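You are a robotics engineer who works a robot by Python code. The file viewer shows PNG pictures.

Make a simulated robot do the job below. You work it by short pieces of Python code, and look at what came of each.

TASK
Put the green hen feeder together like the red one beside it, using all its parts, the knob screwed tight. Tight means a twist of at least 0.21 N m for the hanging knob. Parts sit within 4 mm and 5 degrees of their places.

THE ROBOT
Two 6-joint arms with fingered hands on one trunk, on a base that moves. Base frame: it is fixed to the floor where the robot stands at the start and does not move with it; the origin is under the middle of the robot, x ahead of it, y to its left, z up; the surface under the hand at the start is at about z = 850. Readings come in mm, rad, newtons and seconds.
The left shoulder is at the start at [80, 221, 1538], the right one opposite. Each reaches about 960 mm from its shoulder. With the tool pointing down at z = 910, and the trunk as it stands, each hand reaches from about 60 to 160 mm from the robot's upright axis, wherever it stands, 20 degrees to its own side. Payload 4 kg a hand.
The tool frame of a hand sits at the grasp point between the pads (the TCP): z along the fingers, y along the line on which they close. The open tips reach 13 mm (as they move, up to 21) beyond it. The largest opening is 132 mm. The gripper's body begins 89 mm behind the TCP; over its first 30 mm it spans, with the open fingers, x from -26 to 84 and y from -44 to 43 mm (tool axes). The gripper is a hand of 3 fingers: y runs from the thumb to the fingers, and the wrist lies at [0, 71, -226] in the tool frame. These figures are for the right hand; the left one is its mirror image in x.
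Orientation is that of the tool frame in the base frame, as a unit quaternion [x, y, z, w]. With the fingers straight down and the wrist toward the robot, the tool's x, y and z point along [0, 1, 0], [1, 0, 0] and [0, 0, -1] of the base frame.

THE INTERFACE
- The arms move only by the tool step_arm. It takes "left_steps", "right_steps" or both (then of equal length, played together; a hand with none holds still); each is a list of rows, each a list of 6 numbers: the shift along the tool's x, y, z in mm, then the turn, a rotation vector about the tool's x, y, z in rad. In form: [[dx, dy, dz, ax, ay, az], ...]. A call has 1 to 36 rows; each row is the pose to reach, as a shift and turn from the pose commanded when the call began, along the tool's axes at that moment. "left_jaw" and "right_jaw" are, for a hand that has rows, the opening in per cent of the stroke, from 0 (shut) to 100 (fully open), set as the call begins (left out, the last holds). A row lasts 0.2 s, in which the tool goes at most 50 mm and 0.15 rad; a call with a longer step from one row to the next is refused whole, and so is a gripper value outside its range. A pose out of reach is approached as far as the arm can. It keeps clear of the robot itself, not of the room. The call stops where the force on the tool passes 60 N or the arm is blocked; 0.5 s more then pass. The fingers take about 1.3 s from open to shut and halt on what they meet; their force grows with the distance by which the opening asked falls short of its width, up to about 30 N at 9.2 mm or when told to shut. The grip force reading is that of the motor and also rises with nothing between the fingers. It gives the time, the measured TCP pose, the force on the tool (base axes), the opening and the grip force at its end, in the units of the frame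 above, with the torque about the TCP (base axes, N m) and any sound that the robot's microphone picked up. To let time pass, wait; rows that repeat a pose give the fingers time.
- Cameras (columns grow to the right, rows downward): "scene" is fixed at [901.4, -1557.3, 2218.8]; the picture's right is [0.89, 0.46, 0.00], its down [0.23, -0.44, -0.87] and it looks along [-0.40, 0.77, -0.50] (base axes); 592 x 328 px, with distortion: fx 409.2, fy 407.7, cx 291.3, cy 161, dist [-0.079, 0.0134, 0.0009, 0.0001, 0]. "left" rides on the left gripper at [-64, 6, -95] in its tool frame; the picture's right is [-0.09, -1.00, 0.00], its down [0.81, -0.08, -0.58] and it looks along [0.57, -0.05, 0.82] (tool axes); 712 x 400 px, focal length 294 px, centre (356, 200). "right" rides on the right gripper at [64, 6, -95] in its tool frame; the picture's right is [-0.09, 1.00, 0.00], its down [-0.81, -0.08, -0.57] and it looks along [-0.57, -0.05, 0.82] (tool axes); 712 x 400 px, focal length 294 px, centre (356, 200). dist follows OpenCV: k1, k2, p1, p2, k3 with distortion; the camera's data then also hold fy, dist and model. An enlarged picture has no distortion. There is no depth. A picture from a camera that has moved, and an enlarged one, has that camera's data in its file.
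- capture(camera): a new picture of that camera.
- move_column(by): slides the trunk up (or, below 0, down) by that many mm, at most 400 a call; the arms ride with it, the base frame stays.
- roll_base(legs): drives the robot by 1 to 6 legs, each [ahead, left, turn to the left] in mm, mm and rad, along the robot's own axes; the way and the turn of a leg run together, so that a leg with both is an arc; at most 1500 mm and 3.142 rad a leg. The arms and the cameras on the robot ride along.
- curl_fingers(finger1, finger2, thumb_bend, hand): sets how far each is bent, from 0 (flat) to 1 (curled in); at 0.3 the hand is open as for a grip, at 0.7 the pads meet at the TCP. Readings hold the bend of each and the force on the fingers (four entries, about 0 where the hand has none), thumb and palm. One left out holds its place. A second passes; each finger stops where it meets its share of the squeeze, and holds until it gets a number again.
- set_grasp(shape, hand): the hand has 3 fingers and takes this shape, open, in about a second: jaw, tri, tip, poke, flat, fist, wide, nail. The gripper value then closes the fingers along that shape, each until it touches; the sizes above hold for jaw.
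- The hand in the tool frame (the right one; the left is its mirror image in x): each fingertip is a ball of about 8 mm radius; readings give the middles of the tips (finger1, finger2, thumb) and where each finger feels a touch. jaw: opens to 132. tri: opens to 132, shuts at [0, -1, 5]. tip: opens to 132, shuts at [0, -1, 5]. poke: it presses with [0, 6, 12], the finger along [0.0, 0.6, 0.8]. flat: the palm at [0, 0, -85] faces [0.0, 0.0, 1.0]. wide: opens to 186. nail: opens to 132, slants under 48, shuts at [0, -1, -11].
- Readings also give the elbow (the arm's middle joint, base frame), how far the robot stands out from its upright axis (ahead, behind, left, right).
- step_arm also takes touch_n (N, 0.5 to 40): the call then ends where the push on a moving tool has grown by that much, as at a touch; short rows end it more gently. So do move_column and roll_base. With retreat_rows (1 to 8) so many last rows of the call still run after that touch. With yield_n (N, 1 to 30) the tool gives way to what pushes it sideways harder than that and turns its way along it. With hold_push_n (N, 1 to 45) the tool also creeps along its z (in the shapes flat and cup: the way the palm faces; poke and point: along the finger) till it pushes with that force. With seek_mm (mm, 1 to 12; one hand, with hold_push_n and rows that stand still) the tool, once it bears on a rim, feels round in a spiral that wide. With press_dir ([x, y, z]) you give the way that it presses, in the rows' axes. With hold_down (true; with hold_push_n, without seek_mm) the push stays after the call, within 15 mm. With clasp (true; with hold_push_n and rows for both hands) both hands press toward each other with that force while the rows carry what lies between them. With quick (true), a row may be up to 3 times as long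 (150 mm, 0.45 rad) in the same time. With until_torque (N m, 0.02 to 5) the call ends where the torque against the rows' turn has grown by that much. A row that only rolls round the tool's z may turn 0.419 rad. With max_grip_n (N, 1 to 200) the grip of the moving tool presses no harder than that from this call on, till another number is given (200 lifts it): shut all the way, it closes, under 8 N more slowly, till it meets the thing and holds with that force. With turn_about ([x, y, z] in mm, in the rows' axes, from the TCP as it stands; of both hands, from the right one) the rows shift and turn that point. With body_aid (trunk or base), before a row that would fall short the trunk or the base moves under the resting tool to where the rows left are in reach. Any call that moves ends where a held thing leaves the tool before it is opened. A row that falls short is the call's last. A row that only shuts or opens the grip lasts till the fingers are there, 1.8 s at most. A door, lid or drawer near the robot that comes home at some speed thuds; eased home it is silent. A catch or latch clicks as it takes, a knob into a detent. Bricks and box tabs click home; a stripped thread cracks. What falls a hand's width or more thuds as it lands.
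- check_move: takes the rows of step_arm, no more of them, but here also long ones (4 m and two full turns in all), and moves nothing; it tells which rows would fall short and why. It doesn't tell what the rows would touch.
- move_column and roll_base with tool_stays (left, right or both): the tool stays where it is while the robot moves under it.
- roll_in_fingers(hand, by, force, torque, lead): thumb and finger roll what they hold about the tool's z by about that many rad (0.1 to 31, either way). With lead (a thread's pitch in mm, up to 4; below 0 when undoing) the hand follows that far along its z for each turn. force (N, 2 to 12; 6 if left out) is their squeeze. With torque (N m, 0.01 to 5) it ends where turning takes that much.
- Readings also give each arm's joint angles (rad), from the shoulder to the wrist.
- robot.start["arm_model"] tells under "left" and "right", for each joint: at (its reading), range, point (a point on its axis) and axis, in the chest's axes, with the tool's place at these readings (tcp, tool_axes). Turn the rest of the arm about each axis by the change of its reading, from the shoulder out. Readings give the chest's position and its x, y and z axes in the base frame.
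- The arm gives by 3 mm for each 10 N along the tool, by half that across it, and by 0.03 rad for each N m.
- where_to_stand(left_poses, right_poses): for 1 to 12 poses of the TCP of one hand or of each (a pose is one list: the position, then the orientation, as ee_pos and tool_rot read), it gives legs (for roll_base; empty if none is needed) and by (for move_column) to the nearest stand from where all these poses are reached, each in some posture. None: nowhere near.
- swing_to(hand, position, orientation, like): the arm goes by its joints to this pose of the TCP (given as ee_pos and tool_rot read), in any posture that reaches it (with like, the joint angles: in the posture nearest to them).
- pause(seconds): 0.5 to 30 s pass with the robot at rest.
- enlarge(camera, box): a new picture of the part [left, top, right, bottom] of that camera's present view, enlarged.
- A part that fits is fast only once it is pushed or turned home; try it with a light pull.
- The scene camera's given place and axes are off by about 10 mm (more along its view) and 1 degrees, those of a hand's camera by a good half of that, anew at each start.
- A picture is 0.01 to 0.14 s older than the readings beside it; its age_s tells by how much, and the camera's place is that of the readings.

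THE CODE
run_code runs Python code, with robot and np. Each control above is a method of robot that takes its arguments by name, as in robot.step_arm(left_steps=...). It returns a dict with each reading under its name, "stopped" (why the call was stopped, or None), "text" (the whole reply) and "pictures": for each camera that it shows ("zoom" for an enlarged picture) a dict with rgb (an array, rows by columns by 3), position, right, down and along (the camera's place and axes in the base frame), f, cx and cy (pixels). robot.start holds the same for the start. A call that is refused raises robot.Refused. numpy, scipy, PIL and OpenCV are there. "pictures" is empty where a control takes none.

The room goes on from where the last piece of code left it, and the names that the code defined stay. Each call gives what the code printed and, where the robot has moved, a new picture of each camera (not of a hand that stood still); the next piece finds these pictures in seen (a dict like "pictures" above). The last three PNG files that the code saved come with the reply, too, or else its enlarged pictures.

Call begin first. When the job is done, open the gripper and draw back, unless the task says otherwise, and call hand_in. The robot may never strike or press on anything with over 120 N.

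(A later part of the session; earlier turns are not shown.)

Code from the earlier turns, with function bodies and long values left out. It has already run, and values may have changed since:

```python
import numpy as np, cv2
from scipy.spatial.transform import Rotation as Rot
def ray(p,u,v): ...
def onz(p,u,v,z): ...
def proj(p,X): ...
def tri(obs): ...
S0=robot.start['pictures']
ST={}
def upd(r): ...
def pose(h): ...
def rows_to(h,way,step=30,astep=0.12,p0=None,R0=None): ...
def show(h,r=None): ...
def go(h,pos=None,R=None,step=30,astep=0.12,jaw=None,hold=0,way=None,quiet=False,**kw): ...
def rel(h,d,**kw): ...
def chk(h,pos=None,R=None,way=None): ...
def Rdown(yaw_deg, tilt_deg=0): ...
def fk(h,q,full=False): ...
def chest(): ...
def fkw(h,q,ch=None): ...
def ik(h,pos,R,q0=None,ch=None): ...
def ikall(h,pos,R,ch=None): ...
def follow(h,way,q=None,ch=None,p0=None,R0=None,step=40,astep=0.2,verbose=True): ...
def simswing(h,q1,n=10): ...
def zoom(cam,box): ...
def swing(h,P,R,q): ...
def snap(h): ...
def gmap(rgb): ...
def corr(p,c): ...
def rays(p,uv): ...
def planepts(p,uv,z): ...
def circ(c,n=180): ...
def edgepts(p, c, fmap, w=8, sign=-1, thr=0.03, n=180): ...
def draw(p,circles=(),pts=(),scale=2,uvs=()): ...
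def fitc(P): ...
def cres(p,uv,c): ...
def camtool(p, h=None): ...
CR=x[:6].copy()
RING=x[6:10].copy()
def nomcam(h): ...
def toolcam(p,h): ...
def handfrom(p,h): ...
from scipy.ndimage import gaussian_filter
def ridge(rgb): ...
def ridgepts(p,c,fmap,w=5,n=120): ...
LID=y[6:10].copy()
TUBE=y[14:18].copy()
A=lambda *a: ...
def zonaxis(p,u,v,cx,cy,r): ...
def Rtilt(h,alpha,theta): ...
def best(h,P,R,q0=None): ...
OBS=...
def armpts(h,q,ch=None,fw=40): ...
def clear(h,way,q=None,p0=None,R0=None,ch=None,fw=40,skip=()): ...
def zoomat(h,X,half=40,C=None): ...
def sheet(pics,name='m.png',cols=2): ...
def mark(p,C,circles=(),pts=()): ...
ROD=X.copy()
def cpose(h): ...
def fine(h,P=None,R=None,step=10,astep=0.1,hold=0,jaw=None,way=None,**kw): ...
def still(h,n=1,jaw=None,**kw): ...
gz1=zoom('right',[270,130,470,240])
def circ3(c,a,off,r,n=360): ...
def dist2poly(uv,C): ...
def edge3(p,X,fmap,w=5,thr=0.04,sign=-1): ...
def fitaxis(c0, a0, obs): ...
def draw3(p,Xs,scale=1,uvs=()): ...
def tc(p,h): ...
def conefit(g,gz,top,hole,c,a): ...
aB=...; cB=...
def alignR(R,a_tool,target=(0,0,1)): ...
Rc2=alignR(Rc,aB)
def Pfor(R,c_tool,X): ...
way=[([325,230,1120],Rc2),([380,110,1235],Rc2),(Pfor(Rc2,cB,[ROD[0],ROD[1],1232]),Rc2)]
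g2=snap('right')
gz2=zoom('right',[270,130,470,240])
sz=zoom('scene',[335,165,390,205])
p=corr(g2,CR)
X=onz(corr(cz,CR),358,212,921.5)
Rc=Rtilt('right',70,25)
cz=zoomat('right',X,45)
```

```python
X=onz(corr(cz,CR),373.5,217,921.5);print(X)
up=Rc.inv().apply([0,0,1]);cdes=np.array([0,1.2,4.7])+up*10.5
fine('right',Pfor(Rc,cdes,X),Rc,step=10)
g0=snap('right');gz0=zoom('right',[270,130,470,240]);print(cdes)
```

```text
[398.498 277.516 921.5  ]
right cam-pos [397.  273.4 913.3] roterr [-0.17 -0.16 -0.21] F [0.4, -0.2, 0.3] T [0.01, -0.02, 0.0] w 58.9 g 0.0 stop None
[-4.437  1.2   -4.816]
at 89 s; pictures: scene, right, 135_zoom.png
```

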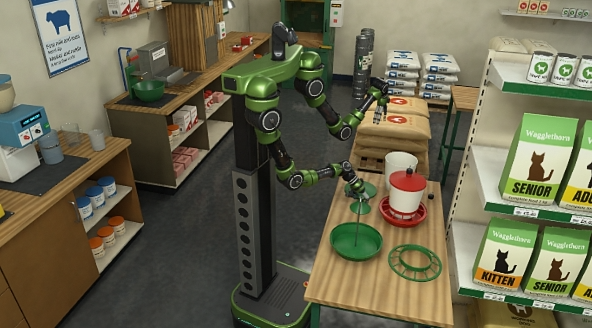

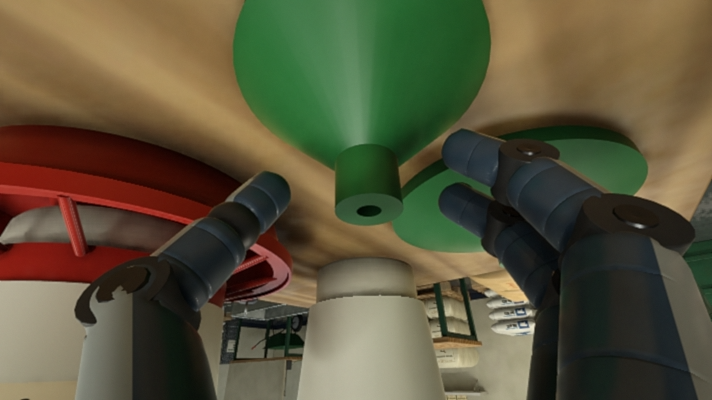

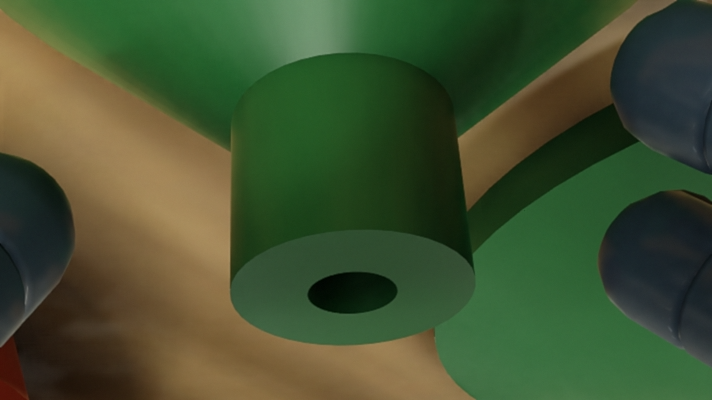

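```python
def gray(p,s=1.0): return gaussian_filter(np.log(p['rgb'][...,1].astype(float)+8),s)
def holecenter(gz,guess,rad=60):
    g=gaussian_filter(gz['rgb'][...,1].astype(float),1.5);u,v=int(guess[0]),int(guess[1])
    return g
def coneauto(c,a,h='right',box=[270,130,470,240],pics=False):
    g=snap(h);gz=zoom(h,box);T1,T2=tc(g,h),tc(gz,h);G1=gmap(g['rgb']);G2=gray(gz)
    for w in(12,6,3):
        e=edge3(T1,circ3(c,a,-70.3,60.2,200),G1,w=w*.7+1,thr=0.08);e=e[e[:,1]<85]
        e2=edge3(T2,circ3(c,a,0,4.8,40),G2,w=w+1,thr=0.03,sign=1)
        e3=edge3(T2,circ3(c,a,0,13,60),G2,w=w*.7+1,thr=0.02,sign=0)
        c,a,m=fitaxis(c,a,[(T1,e,-70.3,60.2,1),(T2,e3,0,13,0.3),(T2,e2,0,4.8,0.5)])
    print('t',ST['t'],'c',c.round(2),'a',a.round(3),'world',handfrom(g,h)[1].apply(a).round(3),round(m,2),ST[h+'_gripper_width'],ST[h+'_finger forces'],np.array(ST[h+'_fingertips'])[:,1])
    if pics: sheet([draw3(T1,[circ3(c,a,-70.3,60.2)],uvs=[e]),draw3(T2,[circ3(c,a,0,13),circ3(c,a,0,4.8)],uvs=[e2,e3])])
    return c,a
c,a=coneauto(cdes,up,pics=True)
```

```text
t 88.5 c [-5.49  0.96 -4.26] a [-0.421  0.002 -0.907] world [-0.005  0.002  1.   ] 0.15 58.9 [0.0, 0.0, 0.0, 0.1, 0.0, 0.1] [ 37.6  38.1 -38.6]
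at 89 s; pictures: m.png
```

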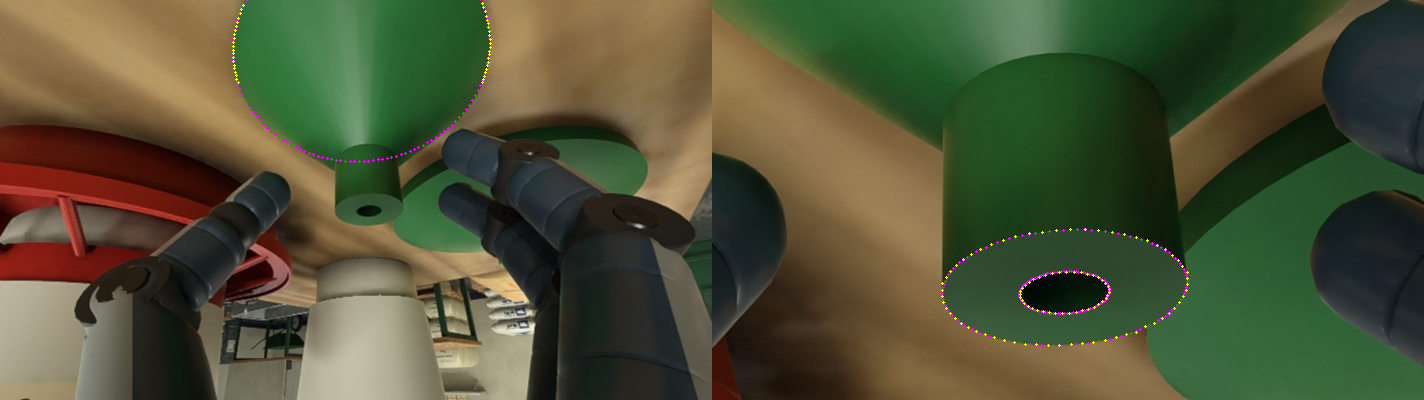

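```python
def trel(h,d,rv=(0,0,0),n=1,hold=0,jaw=None,**kw):
    rows=[[float(x) for x in np.r_[np.array(d,float)*i/n,np.array(rv,float)*i/n]] for i in range(1,n+1)];rows+=[rows[-1]]*hold
    a={h+'_steps':rows}
    if jaw is not None:a[h+'_jaw']=jaw
    r=upd(robot.step_arm(**a,**kw))
    if r['stopped'] or r.get('heard'):print('STOP',r['stopped'],r.get('heard'))
    return r
def wrel(h,d,rv=(0,0,0),**kw):
    R=pose(h)[1].inv();return trel(h,R.apply(d),R.apply(rv),**kw)
trel('right',[-1.0,0,0.5],jaw=21,hold=2)
still('right',4,jaw=13)
c,a=coneauto(cdes,up)
wrel('right',[0,0,6],n=2)
for i in range(4):
    c,a=coneauto(c,a);upd(robot.pause(seconds=2))
c,a=coneauto(c,a,pics=True)
```

```text
right F [0.5, -0.2, 0.9] T [0.0, 0.09, 0.02] w 19.7 g 8.7 ff [5.6, 3.9, 0.0, 0.0, 8.2, 0.0] tips [[12.8, 17.0, 4.7], [-12.0, 17.1, 5.0], [0.6, -17.0, 2.8]] None
t 91.8 c [-4.66  1.56 -6.25] a [-0.415  0.013 -0.91 ] world [-0.016 -0.001  1.   ] 0.15 19.7 [5.6, 3.9, 0.0, 0.0, 8.2, 0.0] [ 17.   17.1 -17. ]
t 92.8 c [-4.13  1.6  -6.51] a [-0.381  0.014 -0.925] world [-0.031 -0.035  0.999] 0.13 19.7 [3.1, 2.7, 0.0, 0.0, 5.8, 0.1] [ 17.   17.1 -16.6]
t 94.8 c [-4.13  1.6  -6.53] a [-0.381  0.014 -0.925] world [-0.031 -0.036  0.999] 0.13 19.7 [3.0, 2.7, 0.0, 0.1, 5.8, 0.0] [ 17.   17.1 -16.6]
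t 96.8 c [-4.13  1.6  -6.53] a [-0.38   0.014 -0.925] world [-0.031 -0.036  0.999] 0.15 19.7 [3.0, 2.7, 0.1, 0.0, 5.8, 0.1] [ 17.   17.1 -16.6]
t 98.8 c [-4.13  1.6  -6.52] a [-0.38   0.014 -0.925] world [-0.031 -0.036  0.999] 0.14 19.7 [3.1, 2.8, 0.0, 0.1, 5.8, 0.1] [ 17.   17.1 -16.6]
t 100.8 c [-4.11  1.6  -6.54] a [-0.38   0.014 -0.925] world [-0.031 -0.036  0.999] 0.14 19.7 [3.0, 2.7, 0.1, 0.0, 5.8, 0.0] [ 17.   17.1 -16.6]
at 101 s; pictures: scene, right, m.png
```

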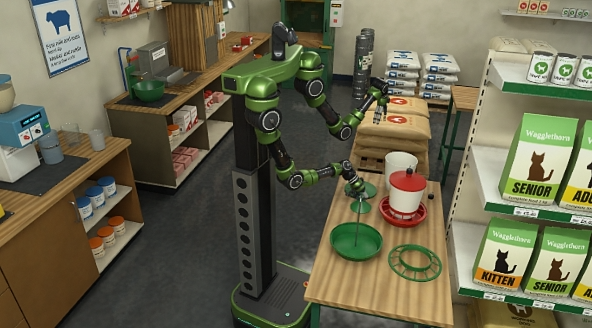

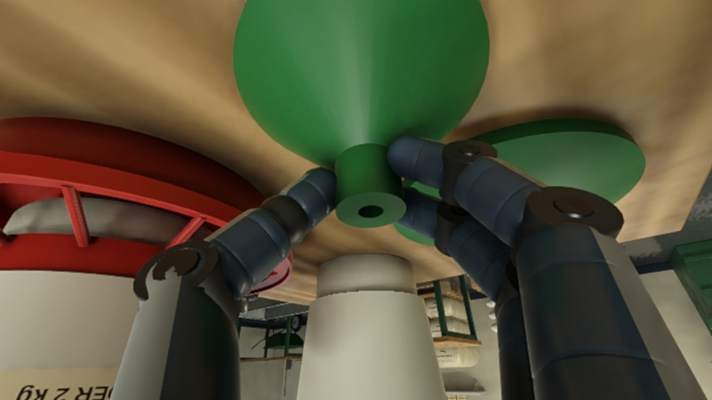

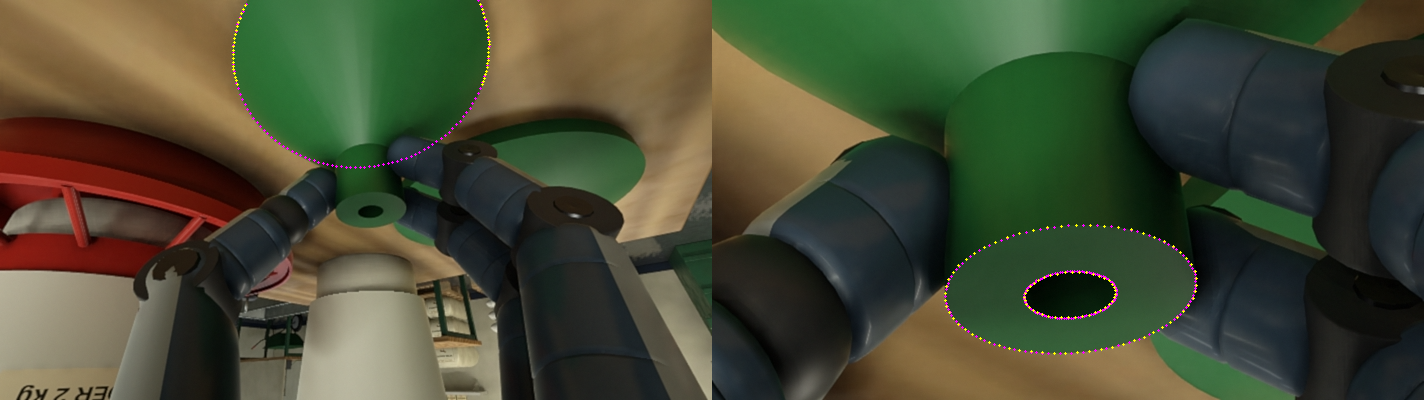

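```python
R=pose('right')[1].inv()
seq=[[0,-20,5],[0,-40,10],[0,-40,30],[0,-40,10],[-20,-40,10],[0,-40,10],[0,-20,5],[0,-40,5],[0,-60,5]]
for i in range(2):
    rows=[[float(x) for x in np.r_[R.apply(d),0,0,0]] for d in (seq if i==0 else [[d[0],d[1]+20,d[2]] for d in seq[:-1]]+[[0,0,0]])]
    r=upd(robot.step_arm(right_steps=rows));print(r['stopped'])
    c,a=coneauto(c,a)
```

```text
None
t 103.1 c [-4.07  1.59 -6.52] a [-0.373  0.012 -0.928] world [-0.034 -0.044  0.998] 0.15 19.7 [3.0, 2.8, 0.0, 0.0, 5.8, 0.0] [ 17.   17.1 -16.6]
None
t 105.5 c [-4.01  1.58 -6.54] a [-0.368  0.012 -0.93 ] world [-0.033 -0.048  0.998] 0.13 19.7 [3.0, 2.7, 0.0, 0.0, 5.8, 0.0] [ 17.   17.1 -16.6]
at 106 s; pictures: scene, right, 161_zoom.png, 164_zoom.png
```

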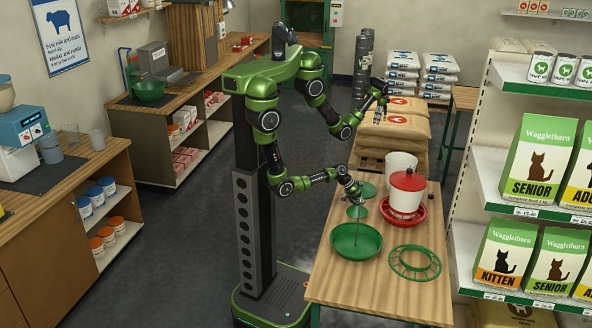

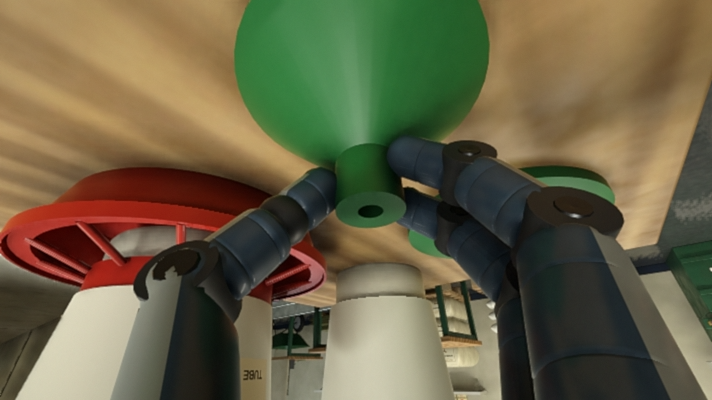

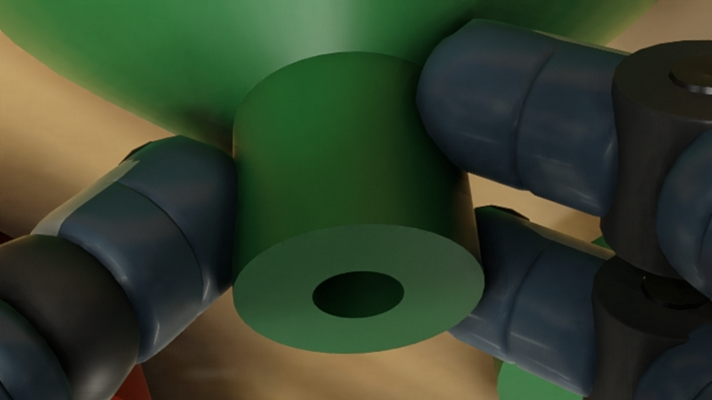

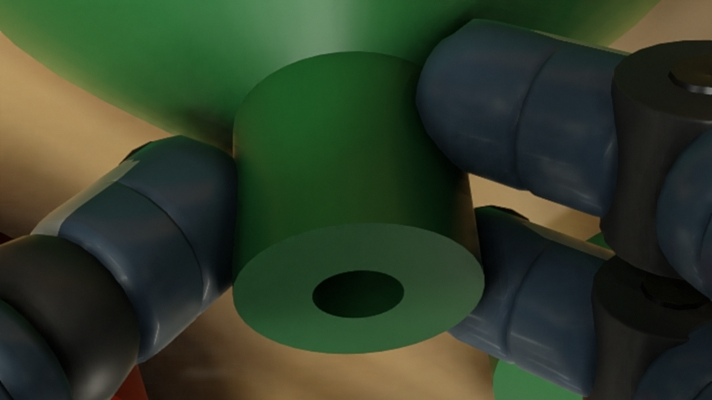

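```python
def smooth(h,way,v=12,av=0.05,p0=None,R0=None,jaw=None,nmin=3,**kw):
    if p0 is None:p0,R0=pose(h)
    P=[p0];Rs=[R0]
    for p,R in way:P.append(P[-1] if p is None else np.array(p,float));Rs.append(Rs[-1] if R is None else R)
    L=[max(np.linalg.norm(P[i+1]-P[i])/v,np.linalg.norm((Rs[i].inv()*Rs[i+1]).as_rotvec())/av,1e-6) for i in range(len(way))]
    cum=np.r_[0,np.cumsum(L)];n=int(min(36,max(nmin,np.ceil(cum[-1]+2))))
    w=np.minimum(1,np.minimum(np.arange(1,n+1),np.arange(n,0,-1))/3.0);s=np.cumsum(w)/w.sum()*cum[-1];rows=[]
    for x_ in s:
        i=min(len(L)-1,np.searchsorted(cum,x_)-1);f=min(1,(x_-cum[i])/L[i])
        p=P[i]+(P[i+1]-P[i])*f;R=Rs[i]*Rot.from_rotvec((Rs[i].inv()*Rs[i+1]).as_rotvec()*f)
        rows.append([float(x) for x in np.r_[R0.inv().apply(p-p0),(R0.inv()*R).as_rotvec()]])
    a={h+'_steps':rows}
    if jaw is not None:a[h+'_jaw']=jaw
    r=upd(robot.step_arm(**a,**kw));show(h,r)
    if r.get('heard'):print('HEARD',r['heard'])
    return r
Rc2=alignR(Rc,a)
r=smooth('right',[([390,150,1030],Rc2)],v=10);c,a=coneauto(c,a)
if not r['stopped']:
    r=smooth('right',[([390,100,1232],Rc2)],v=10);c,a=coneauto(c,a)
```

```text
right pos [ 391.8  148.7 1030.3] z [ 0.116  0.353 -0.928] y [-0.938  0.346  0.015] F [-0.5, 0.2, -0.4] T [-0.01, -0.01, -0.01] w 19.3 g 8.1 stop None
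t 109.1 c [-3.89  2.41 -6.76] a [-0.359  0.036 -0.933] world [-0.026 -0.004  1.   ] 0.18 19.3 [4.3, 3.5, 0.0, 0.0, 8.0, 0.0] [ 17.   17.1 -15.5]
right pos [ 390.1  103.  1230.7] z [ 0.118  0.349 -0.93 ] y [-0.941  0.339  0.008] F [0.5, -0.3, -0.1] T [-0.01, -0.01, 0.0] w 19.3 g 7.6 stop None
t 114.2 c [-3.59  1.93 -6.74] a [-0.328  0.028 -0.944] world [-0.031 -0.031  0.999] 0.16 19.3 [3.4, 3.3, 0.0, 0.0, 6.1, 0.1] [ 17.   17.1 -17. ]
at 114 s; pictures: scene, right, 168_zoom.png, 171_zoom.png
```

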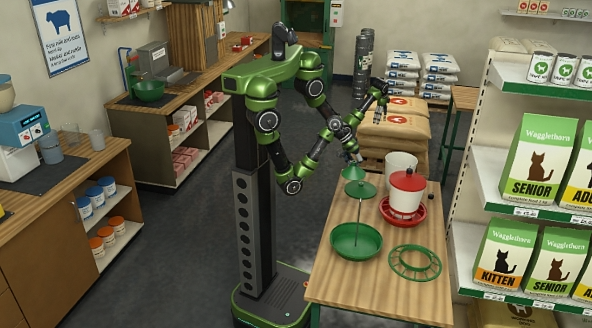

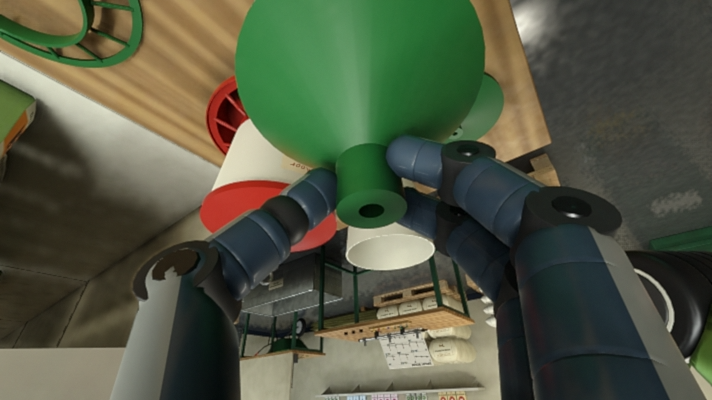

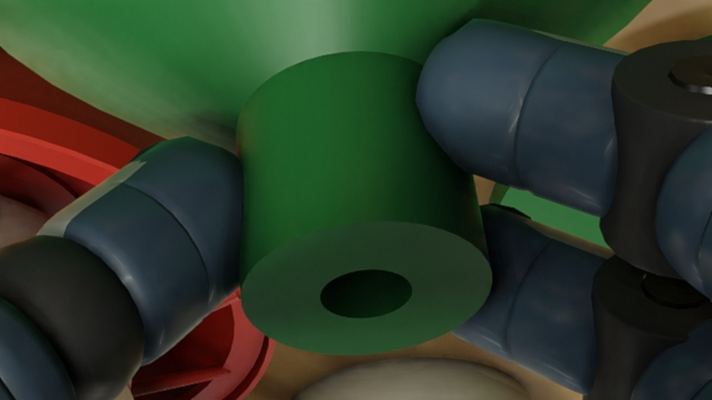

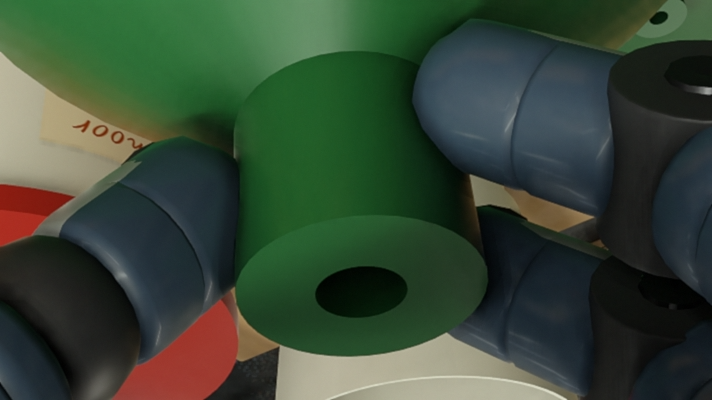

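```python
Rc2=alignR(pose('right')[1],a)
r=smooth('right',[(Pfor(Rc2,c,[ROD[0],ROD[1],1228]),Rc2)],v=10);c,a=coneauto(c,a)
ph,Rh=cpose('right');print('top',ph+Rh.apply(c),'base',ph+Rh.apply(c-70.3*a),ROD)
u,v=proj(S0['scene'],[ROD[0],ROD[1],1170])[0];print(u,v)
sz=zoom('scene',[int(u-45),int(v-25),int(u+45),int(v+25)])
```

```text
right pos [ 483.1  -40.6 1222.3] z [ 0.085  0.312 -0.946] y [-0.94   0.339  0.027] F [-0.1, 0.1, -0.6] T [0.0, -0.01, -0.01] w 19.3 g 7.8 stop None
t 118.5 c [-3.43  1.92 -6.86] a [-0.32   0.028 -0.947] world [-0.002  0.002  1.   ] 0.19 19.3 [3.3, 3.1, 0.0, 0.0, 5.9, 0.0] [ 17.   15.4 -17. ]
top [ 482.315  -37.374 1230.329] base [ 482.471  -37.51  1160.029] [ 482.27   -38.881 1138.373]
363.6607702614295 192.9199875037176
at 119 s; pictures: scene, right, 175_zoom.png, 177_zoom.png
```

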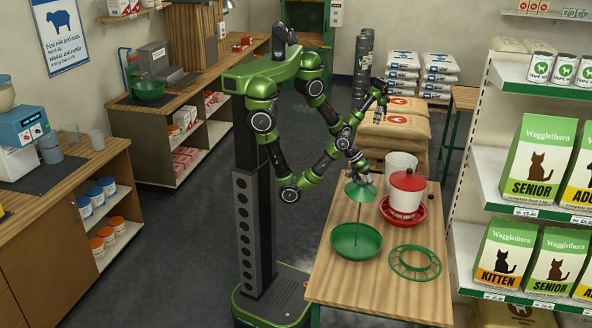

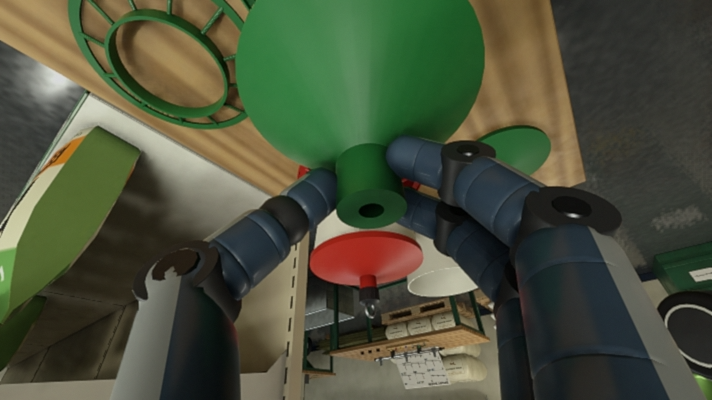

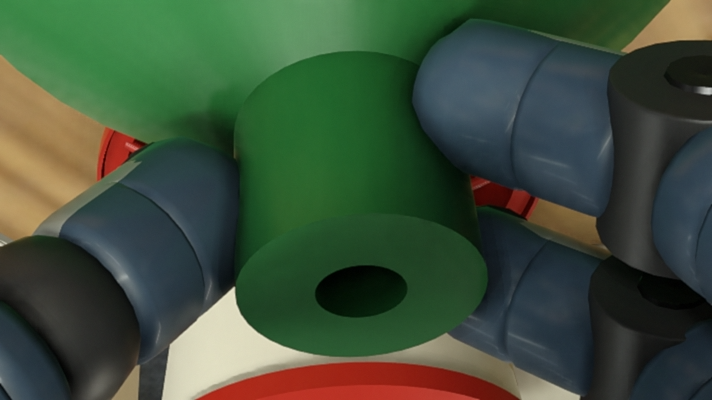

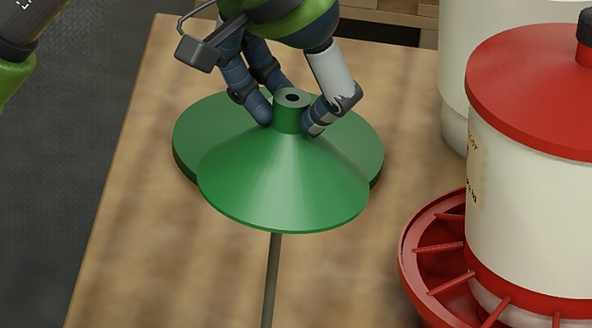

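```python
wrel('right',[-0.8,-1.2,0],hold=1)
r=wrel('right',[0,0,-105],n=30,touch_n=2.0);show('right',r)
c,a=coneauto(c,a)
ph,Rh=cpose('right');print('top',ph+Rh.apply(c))
```

```text
right pos [ 483.6  -41.3 1117.4] z [ 0.085  0.312 -0.946] y [-0.94   0.34   0.027] F [-0.7, 0.2, -0.1] T [-0.01, 0.0, -0.01] w 19.2 g 7.2 stop None
t 125.5 c [-2.84  1.54 -7.35] a [-0.315  0.016 -0.949] world [ 0.005 -0.008  1.   ] 0.21 19.2 [3.7, 3.4, 0.0, 0.0, 6.2, 0.0] [ 15.8  15.4 -17.2]
top [ 480.738  -38.891 1124.914]
at 126 s; pictures: scene, right, 182_zoom.png
```

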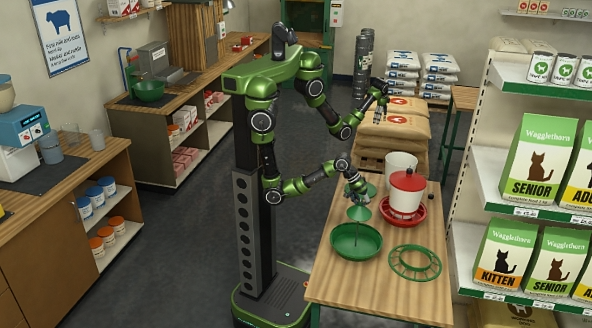

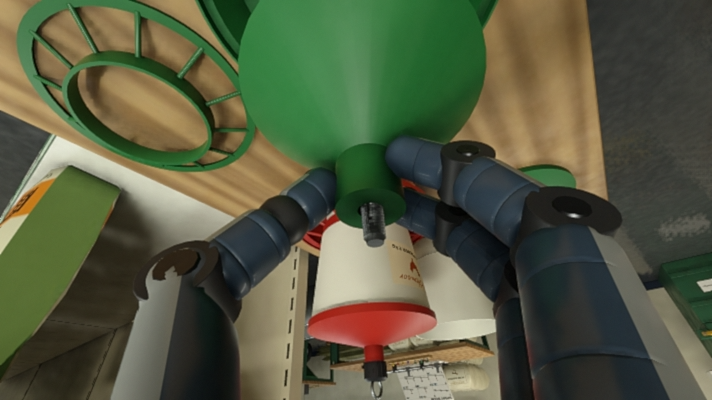

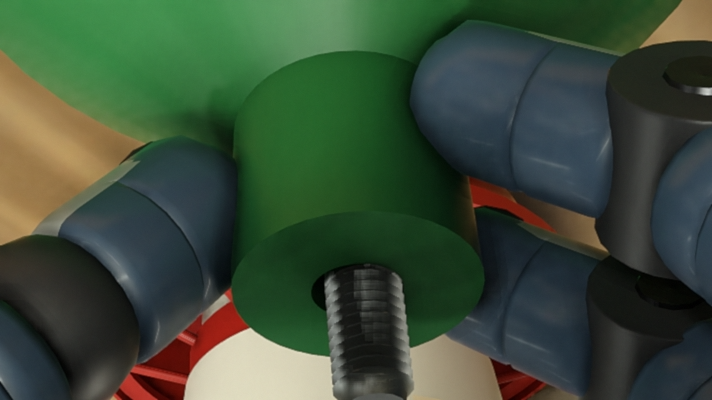

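```python
trel('right',[0,0.6,0])
ta=[0.6,1.4,3.1]
r=trel('right',[0,0,0],rv=[0,-np.radians(6),0],n=6,hold=2,turn_about=ta);show('right',r);print(ST['right_mean force'])
c,a=coneauto(c,a)
r=trel('right',[0,0,0],rv=[0,-np.radians(6),0],n=6,hold=2,turn_about=ta);show('right',r);print(ST['right_mean force'])
c,a=coneauto(c,a,pics=True)
```

```text
right pos [ 481.6  -42.7 1116.8] z [ 0.115  0.402 -0.908] y [-0.94   0.338  0.031] F [0.5, -0.7, 0.7] T [0.02, 0.01, 0.0] w 19.3 g 7.4 stop None
[0.27, -0.26, -0.04]
t 127.5 c [-3.65  1.37 -6.97] a [-0.356  0.02  -0.934] world [-0.014 -0.065  0.998] 0.16 19.3 [4.5, 3.6, 0.0, 0.0, 6.4, 0.0] [ 15.8  15.4 -17.2]
right pos [ 482.4  -42.3 1116.7] z [ 0.153  0.489 -0.859] y [-0.94   0.34   0.026] F [-0.5, -0.2, -1.9] T [-0.1, 0.07, 0.0] w 19.3 g 6.5 stop None
[-0.12, 0.9, -1.61]
t 129.3 c [-4.96  1.49 -5.7 ] a [-0.45   0.027 -0.892] world [-0.023 -0.065  0.998] 0.19 19.3 [6.0, 4.6, 0.1, 0.0, 6.0, 0.0] [ 15.8  15.4 -17.2]
at 129 s; pictures: scene, right, m.png
```

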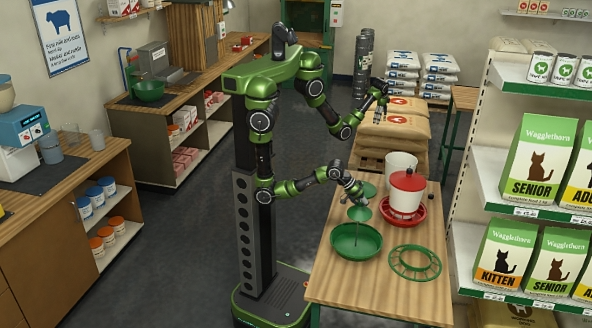

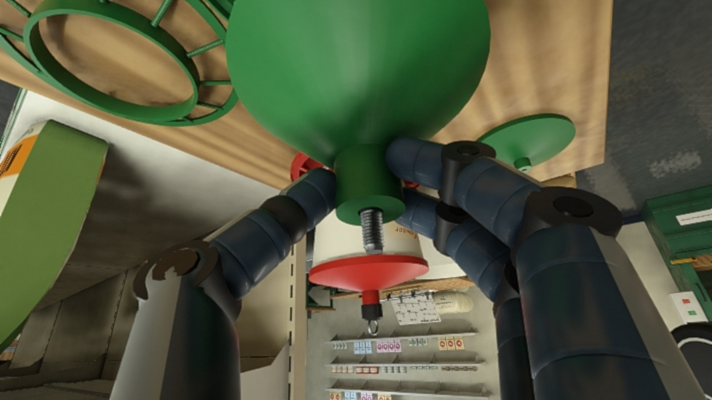

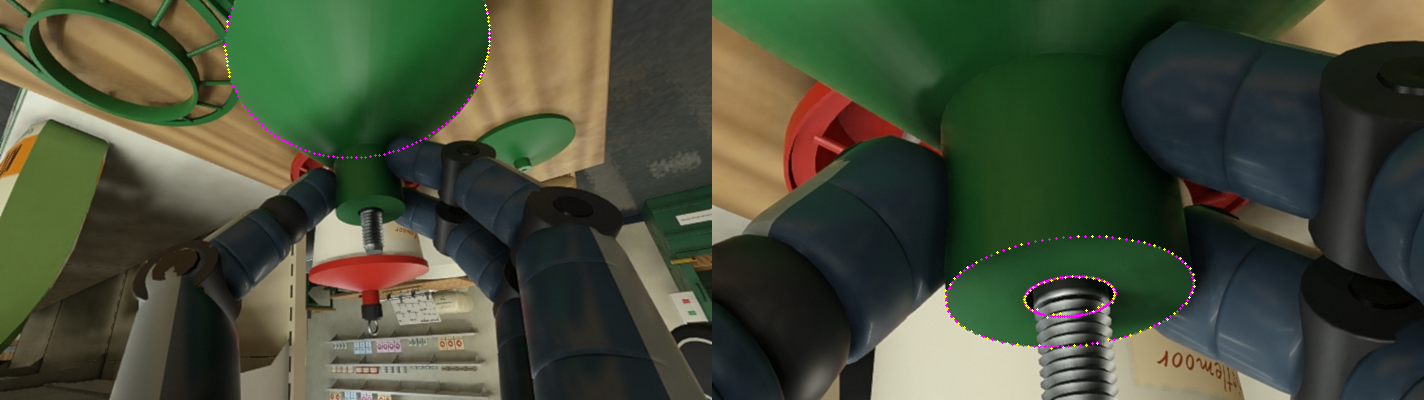

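```python
r=trel('right',[0,0,0],rv=[0,np.radians(3.2),0],n=3,hold=2,turn_about=ta);print(ST['right_mean force'])
clear('right',[(pose('right')[0]+[0,0,-200],None)])
r=wrel('right',[0,0,-100],n=25,touch_n=3.0);show('right',r)
still('right',3);print(ST['right_mean force'])
u,v=proj(S0['scene'],[ROD[0],ROD[1],1050])[0]
sz=zoom('scene',[int(u-70),int(v-45),int(u+70),int(v+45)])
```

```text
[0.01, -0.77, -0.48]
q [-0.32 -0.15  0.    1.7  -0.16 -0.76 -2.22] margin 0.41 err 0.0 {'rod': 15, 'pan': 31, 'table': 76}
right pos [ 482.4  -43.3 1017.5] z [ 0.137  0.445 -0.885] y [-0.939  0.342  0.027] F [0.8, -0.2, 0.1] T [-0.05, 0.02, 0.02] w 19.3 g 6.7 stop None
right F [0.7, 0.1, 0.6] T [-0.03, 0.02, 0.03] w 19.3 g 6.6 ff [3.6, 3.8, 0.0, 0.0, 5.9, 0.0] tips [[11.9, 16.8, 5.4], [-11.1, 17.2, 4.2], [-0.2, -16.4, 3.9]] None
[0.73, 0.19, 0.24]
at 137 s; pictures: scene, right, 196_zoom.png
```

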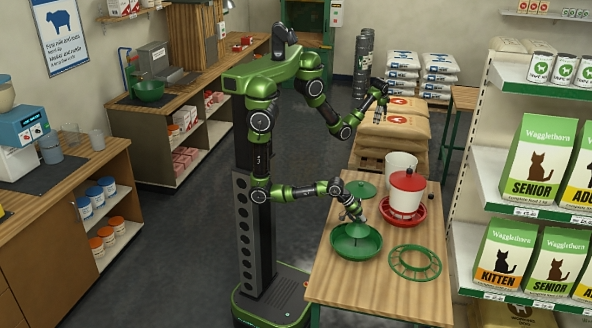

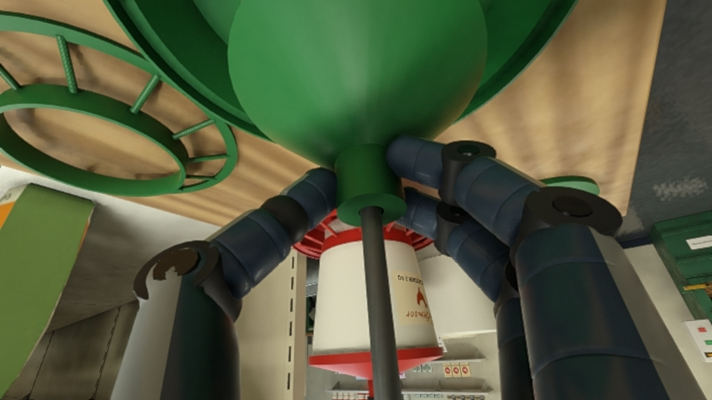

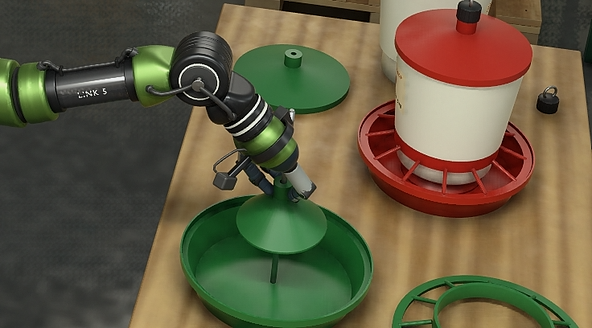

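```python
r=wrel('right',[0.6,0.2,-85],n=22,touch_n=3.0);show('right',r)
if not r['stopped']:
    r=wrel('right',[0,0,-22],n=14,touch_n=2.5);show('right',r)
still('right',3);print(ST['right_mean force'])
ph,Rh=cpose('right');print('top',ph+Rh.apply(c))
sz=zoom('scene',[315,205,405,265])
```

```text
right pos [482.3 -42.7 932.7] z [ 0.135  0.446 -0.885] y [-0.939  0.342  0.029] F [-1.2, 0.3, 0.9] T [-0.01, 0.02, 0.01] w 19.2 g 7.2 stop None
STOP stopped in row 12 (right hand): the force on the tool changed by as much as was asked; the commanded pose now lies on the row's line, as far along as the tool got None
right pos [483.3 -42.9 917.2] z [ 0.133  0.445 -0.886] y [-0.939  0.342  0.031] F [-1.0, -0.5, 1.1] T [-0.04, 0.04, -0.02] w 19.1 g 6.9 stop stopped in row 12 (right hand): the force on the tool changed by as much as was asked; the commanded pose now lies on the row's line, as far along as the tool got
right F [0.1, -0.6, 1.3] T [-0.06, 0.06, -0.01] w 19.0 g 6.6 ff [6.1, 5.0, 0.1, 0.1, 5.8, 0.0] tips [[11.9, 16.8, 5.4], [-11.1, 17.2, 4.2], [-0.2, -16.4, 3.9]] None
[0.0, -0.14, 1.0]
top [483.101 -38.088 923.841]
at 146 s; pictures: scene, right, 202_zoom.png
```

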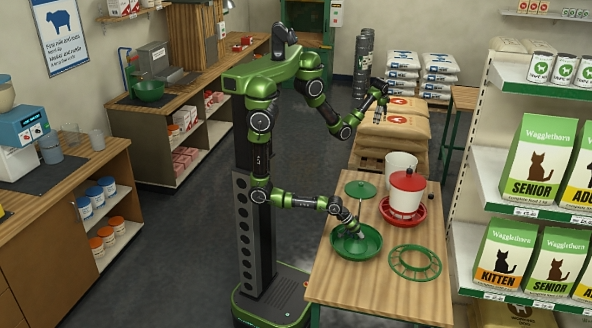

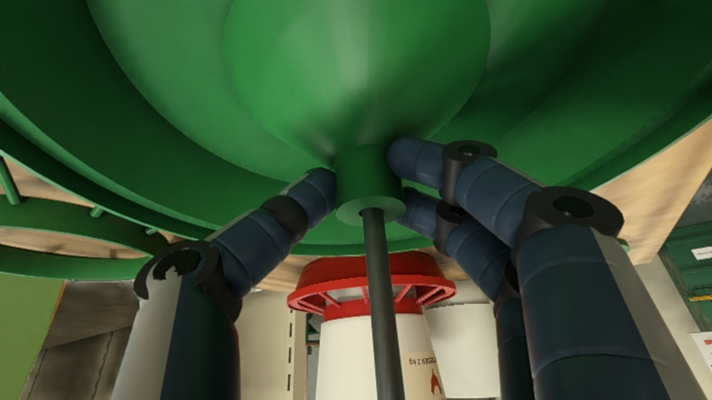

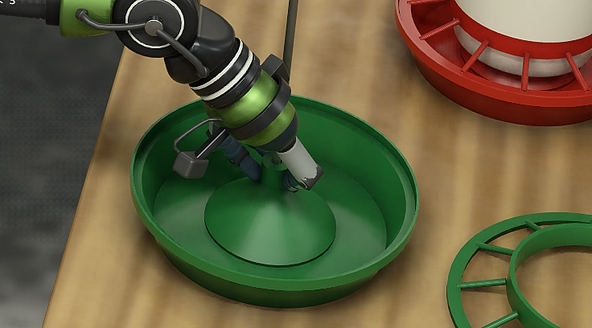

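```python
still('right',3,jaw=40)
r=trel('right',[10,0,-130],n=13,touch_n=4);show('right',r)
r=smooth('right',[([470,-170,1080],Rtilt('right',70,15))],v=20)
sz=zoom('scene',[315,195,455,290])
```

```text
right F [0.3, -0.6, -0.4] T [-0.01, 0.02, 0.01] w 52.5 g 0.2 ff [0.1, 0.0, 0.0, 0.1, 0.0, 0.0] tips [[12.5, 34.1, 5.2], [-12.3, 33.8, 5.8], [0.1, -34.1, 3.6]] None
right pos [ 462.2 -107.5 1026.8] z [ 0.135  0.446 -0.885] y [-0.939  0.342  0.029] F [-0.1, -0.7, 0.8] T [-0.01, 0.01, 0.04] w 52.6 g 0.1 stop None
right pos [ 469.4 -170.6 1079.9] z [ 0.091  0.243 -0.966] y [-0.939  0.343 -0.003] F [0.8, -0.1, -0.6] T [0.01, 0.02, 0.04] w 52.6 g 0.0 stop None
at 156 s; pictures: scene, right, 207_zoom.png
```

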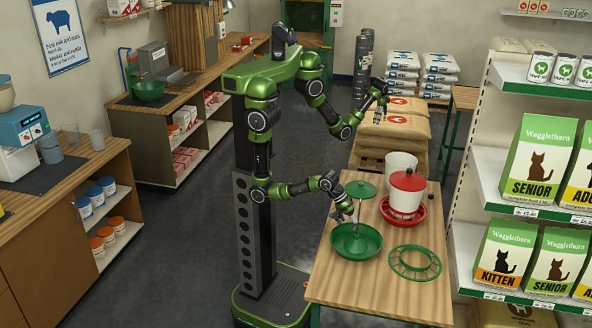

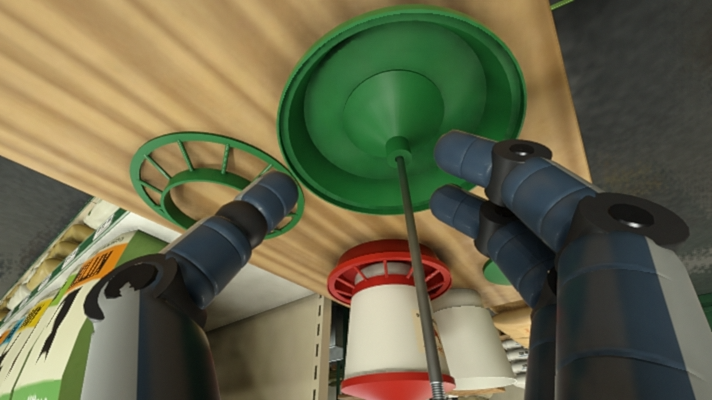

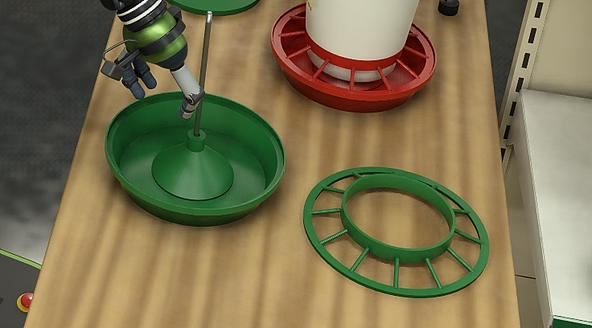

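```python
OBS['ring']=(771,-16.5,125,870)
Rr=Rtilt('right',57.4,30)
way=[([600,-180,1060],Rr),([755,-45,980],Rr)]
clear('right',way,fw=90)
r=smooth('right',way,v=25)
upd(robot.set_grasp(shape='wide',hand='right'));print(ST['right_gripper_width'],ST['right_fingertips'])
still('right',3,jaw=80)
w80=snap('right')
still('right',3,jaw=95)
rg=snap('right')
sheet([w80,mark(rg,CR,circles=[RING,[771,-16.5,884,75],[771,-16.5,884,69]])])
```

```text
q [-0.21  0.56  0.    0.94 -0.29 -0.69 -2.02] margin 0.4 err 0.0 {'rod': 50}
right pos [753.2 -45.6 981.7] z [ 0.264  0.422 -0.868] y [-0.846  0.533  0.001] F [-0.2, -0.6, 0.5] T [0.02, 0.0, -0.01] w 52.6 g 0.0 stop None
185.4 [[11.7, 99.8, -12.0], [-11.8, 100.0, -11.1], [0.2, -101.2, -13.2]]
right F [0.1, 0.1, 0.2] T [0.02, -0.01, 0.01] w 150.7 g 0.1 ff [0.0, 0.0, 0.0, 0.0, 0.0, 0.0] tips [[11.3, 81.6, 0.3], [-12.3, 83.2, -0.7], [-0.1, -82.8, -1.3]] None
right F [-0.4, 0.7, 0.0] T [-0.01, 0.01, -0.01] w 176.9 g 0.0 ff [0.0, 0.0, 0.1, 0.0, 0.0, 0.1] tips [[11.6, 97.3, -9.3], [-11.9, 96.9, -9.2], [0.0, -98.6, -11.6]] None
at 164 s; pictures: scene, right, m.png
```

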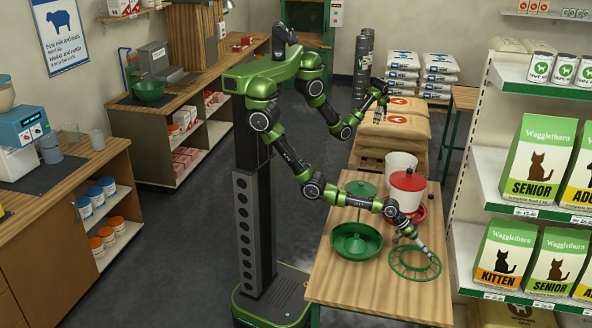

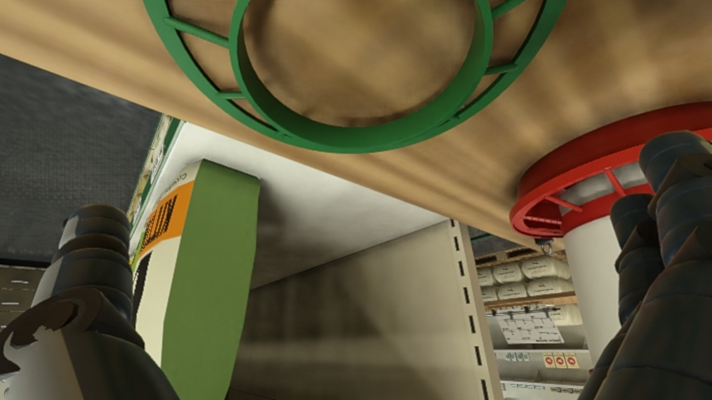

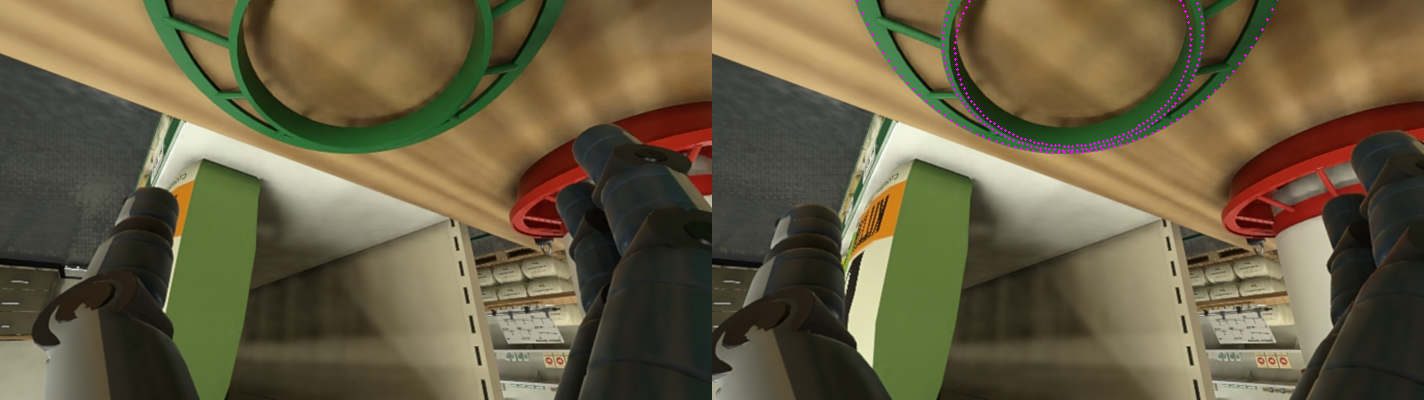

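```python
print(zonaxis(corr(rg,CR),355,127,771,-16.5,69),zonaxis(corr(rg,CR),355,147,771,-16.5,69))
way=[([705,-120,940],Rr)]
clear('right',way,fw=90)
r=smooth('right',way,v=20,jaw=90)
rg2=snap('right');rz=zoomat('right',[730,-80,868],45)
sheet([mark(rg2,CR,circles=[RING,[771,-16.5,884,75],[771,-16.5,864,75]]),mark(rz,CR,circles=[RING,[771,-16.5,884,75],[771,-16.5,864,75]])])
```

```text
[np.float64(976.5876555221264), np.float64(863.8951401567818)] [np.float64(983.2154874016603), np.float64(884.7910133982177)]
q [-0.09  0.37  0.    1.13 -0.14 -0.66 -2.22] margin 0.78 err 0.0 {'rod': 58, 'pan': 55}
right pos [ 705.6 -120.   938.6] z [ 0.276  0.421 -0.864] y [-0.84   0.542 -0.004] F [0.5, 1.2, 0.1] T [-0.01, -0.01, -0.01] w 167.3 g 0.0 stop None
at 165 s; pictures: scene, right, m.png
```

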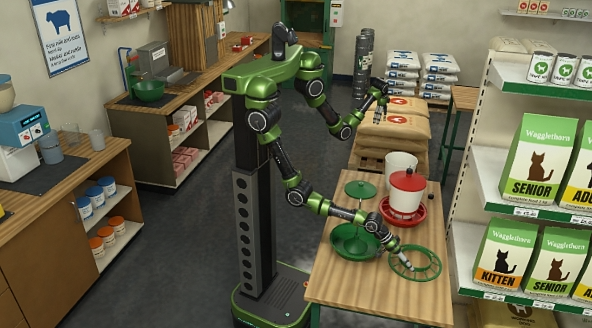

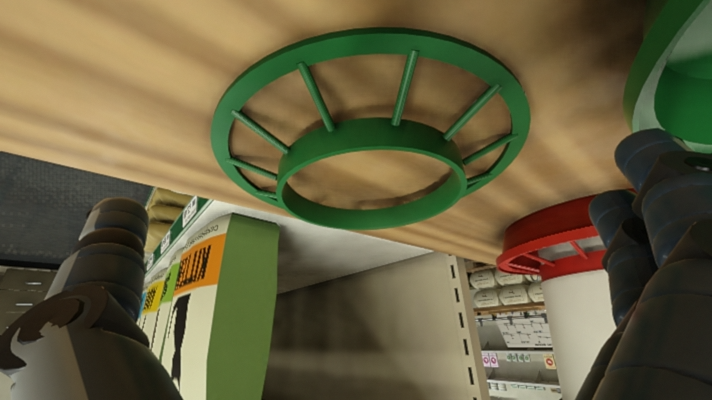

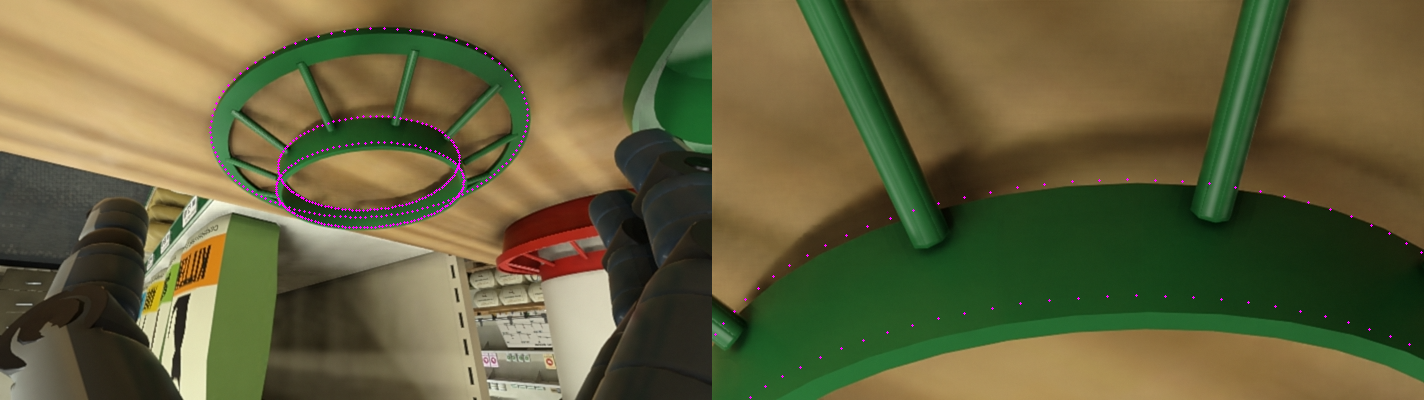

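```python
Pr=np.array([771.8,-15.2,876.0])
r=smooth('right',[([765,-26,935],Rr),(Pr+[0,0,30],Rr)],v=15)
fine('right',Pr,Rr,step=4,touch_n=3)
g=snap('right')
sz=zoom('scene',[370,230,460,290])
sheet([mark(g,CR,circles=[RING,[771,-16.5,887,75],[771,-16.5,887,69]]),sz])
```

```text
right pos [770.2 -19.1 919. ] z [ 0.263  0.424 -0.867] y [-0.843  0.538  0.007] F [1.0, 0.0, -0.6] T [-0.01, 0.02, -0.01] w 167.4 g 0.1 stop None
right cam-pos [769.7 -15.7 916.2] roterr [0.01 0.46 0.16] F [0.1, -0.5, 0.5] T [0.04, 0.01, 0.01] w 167.4 g 0.0 stop None
at 169 s; pictures: scene, right, m.png
```

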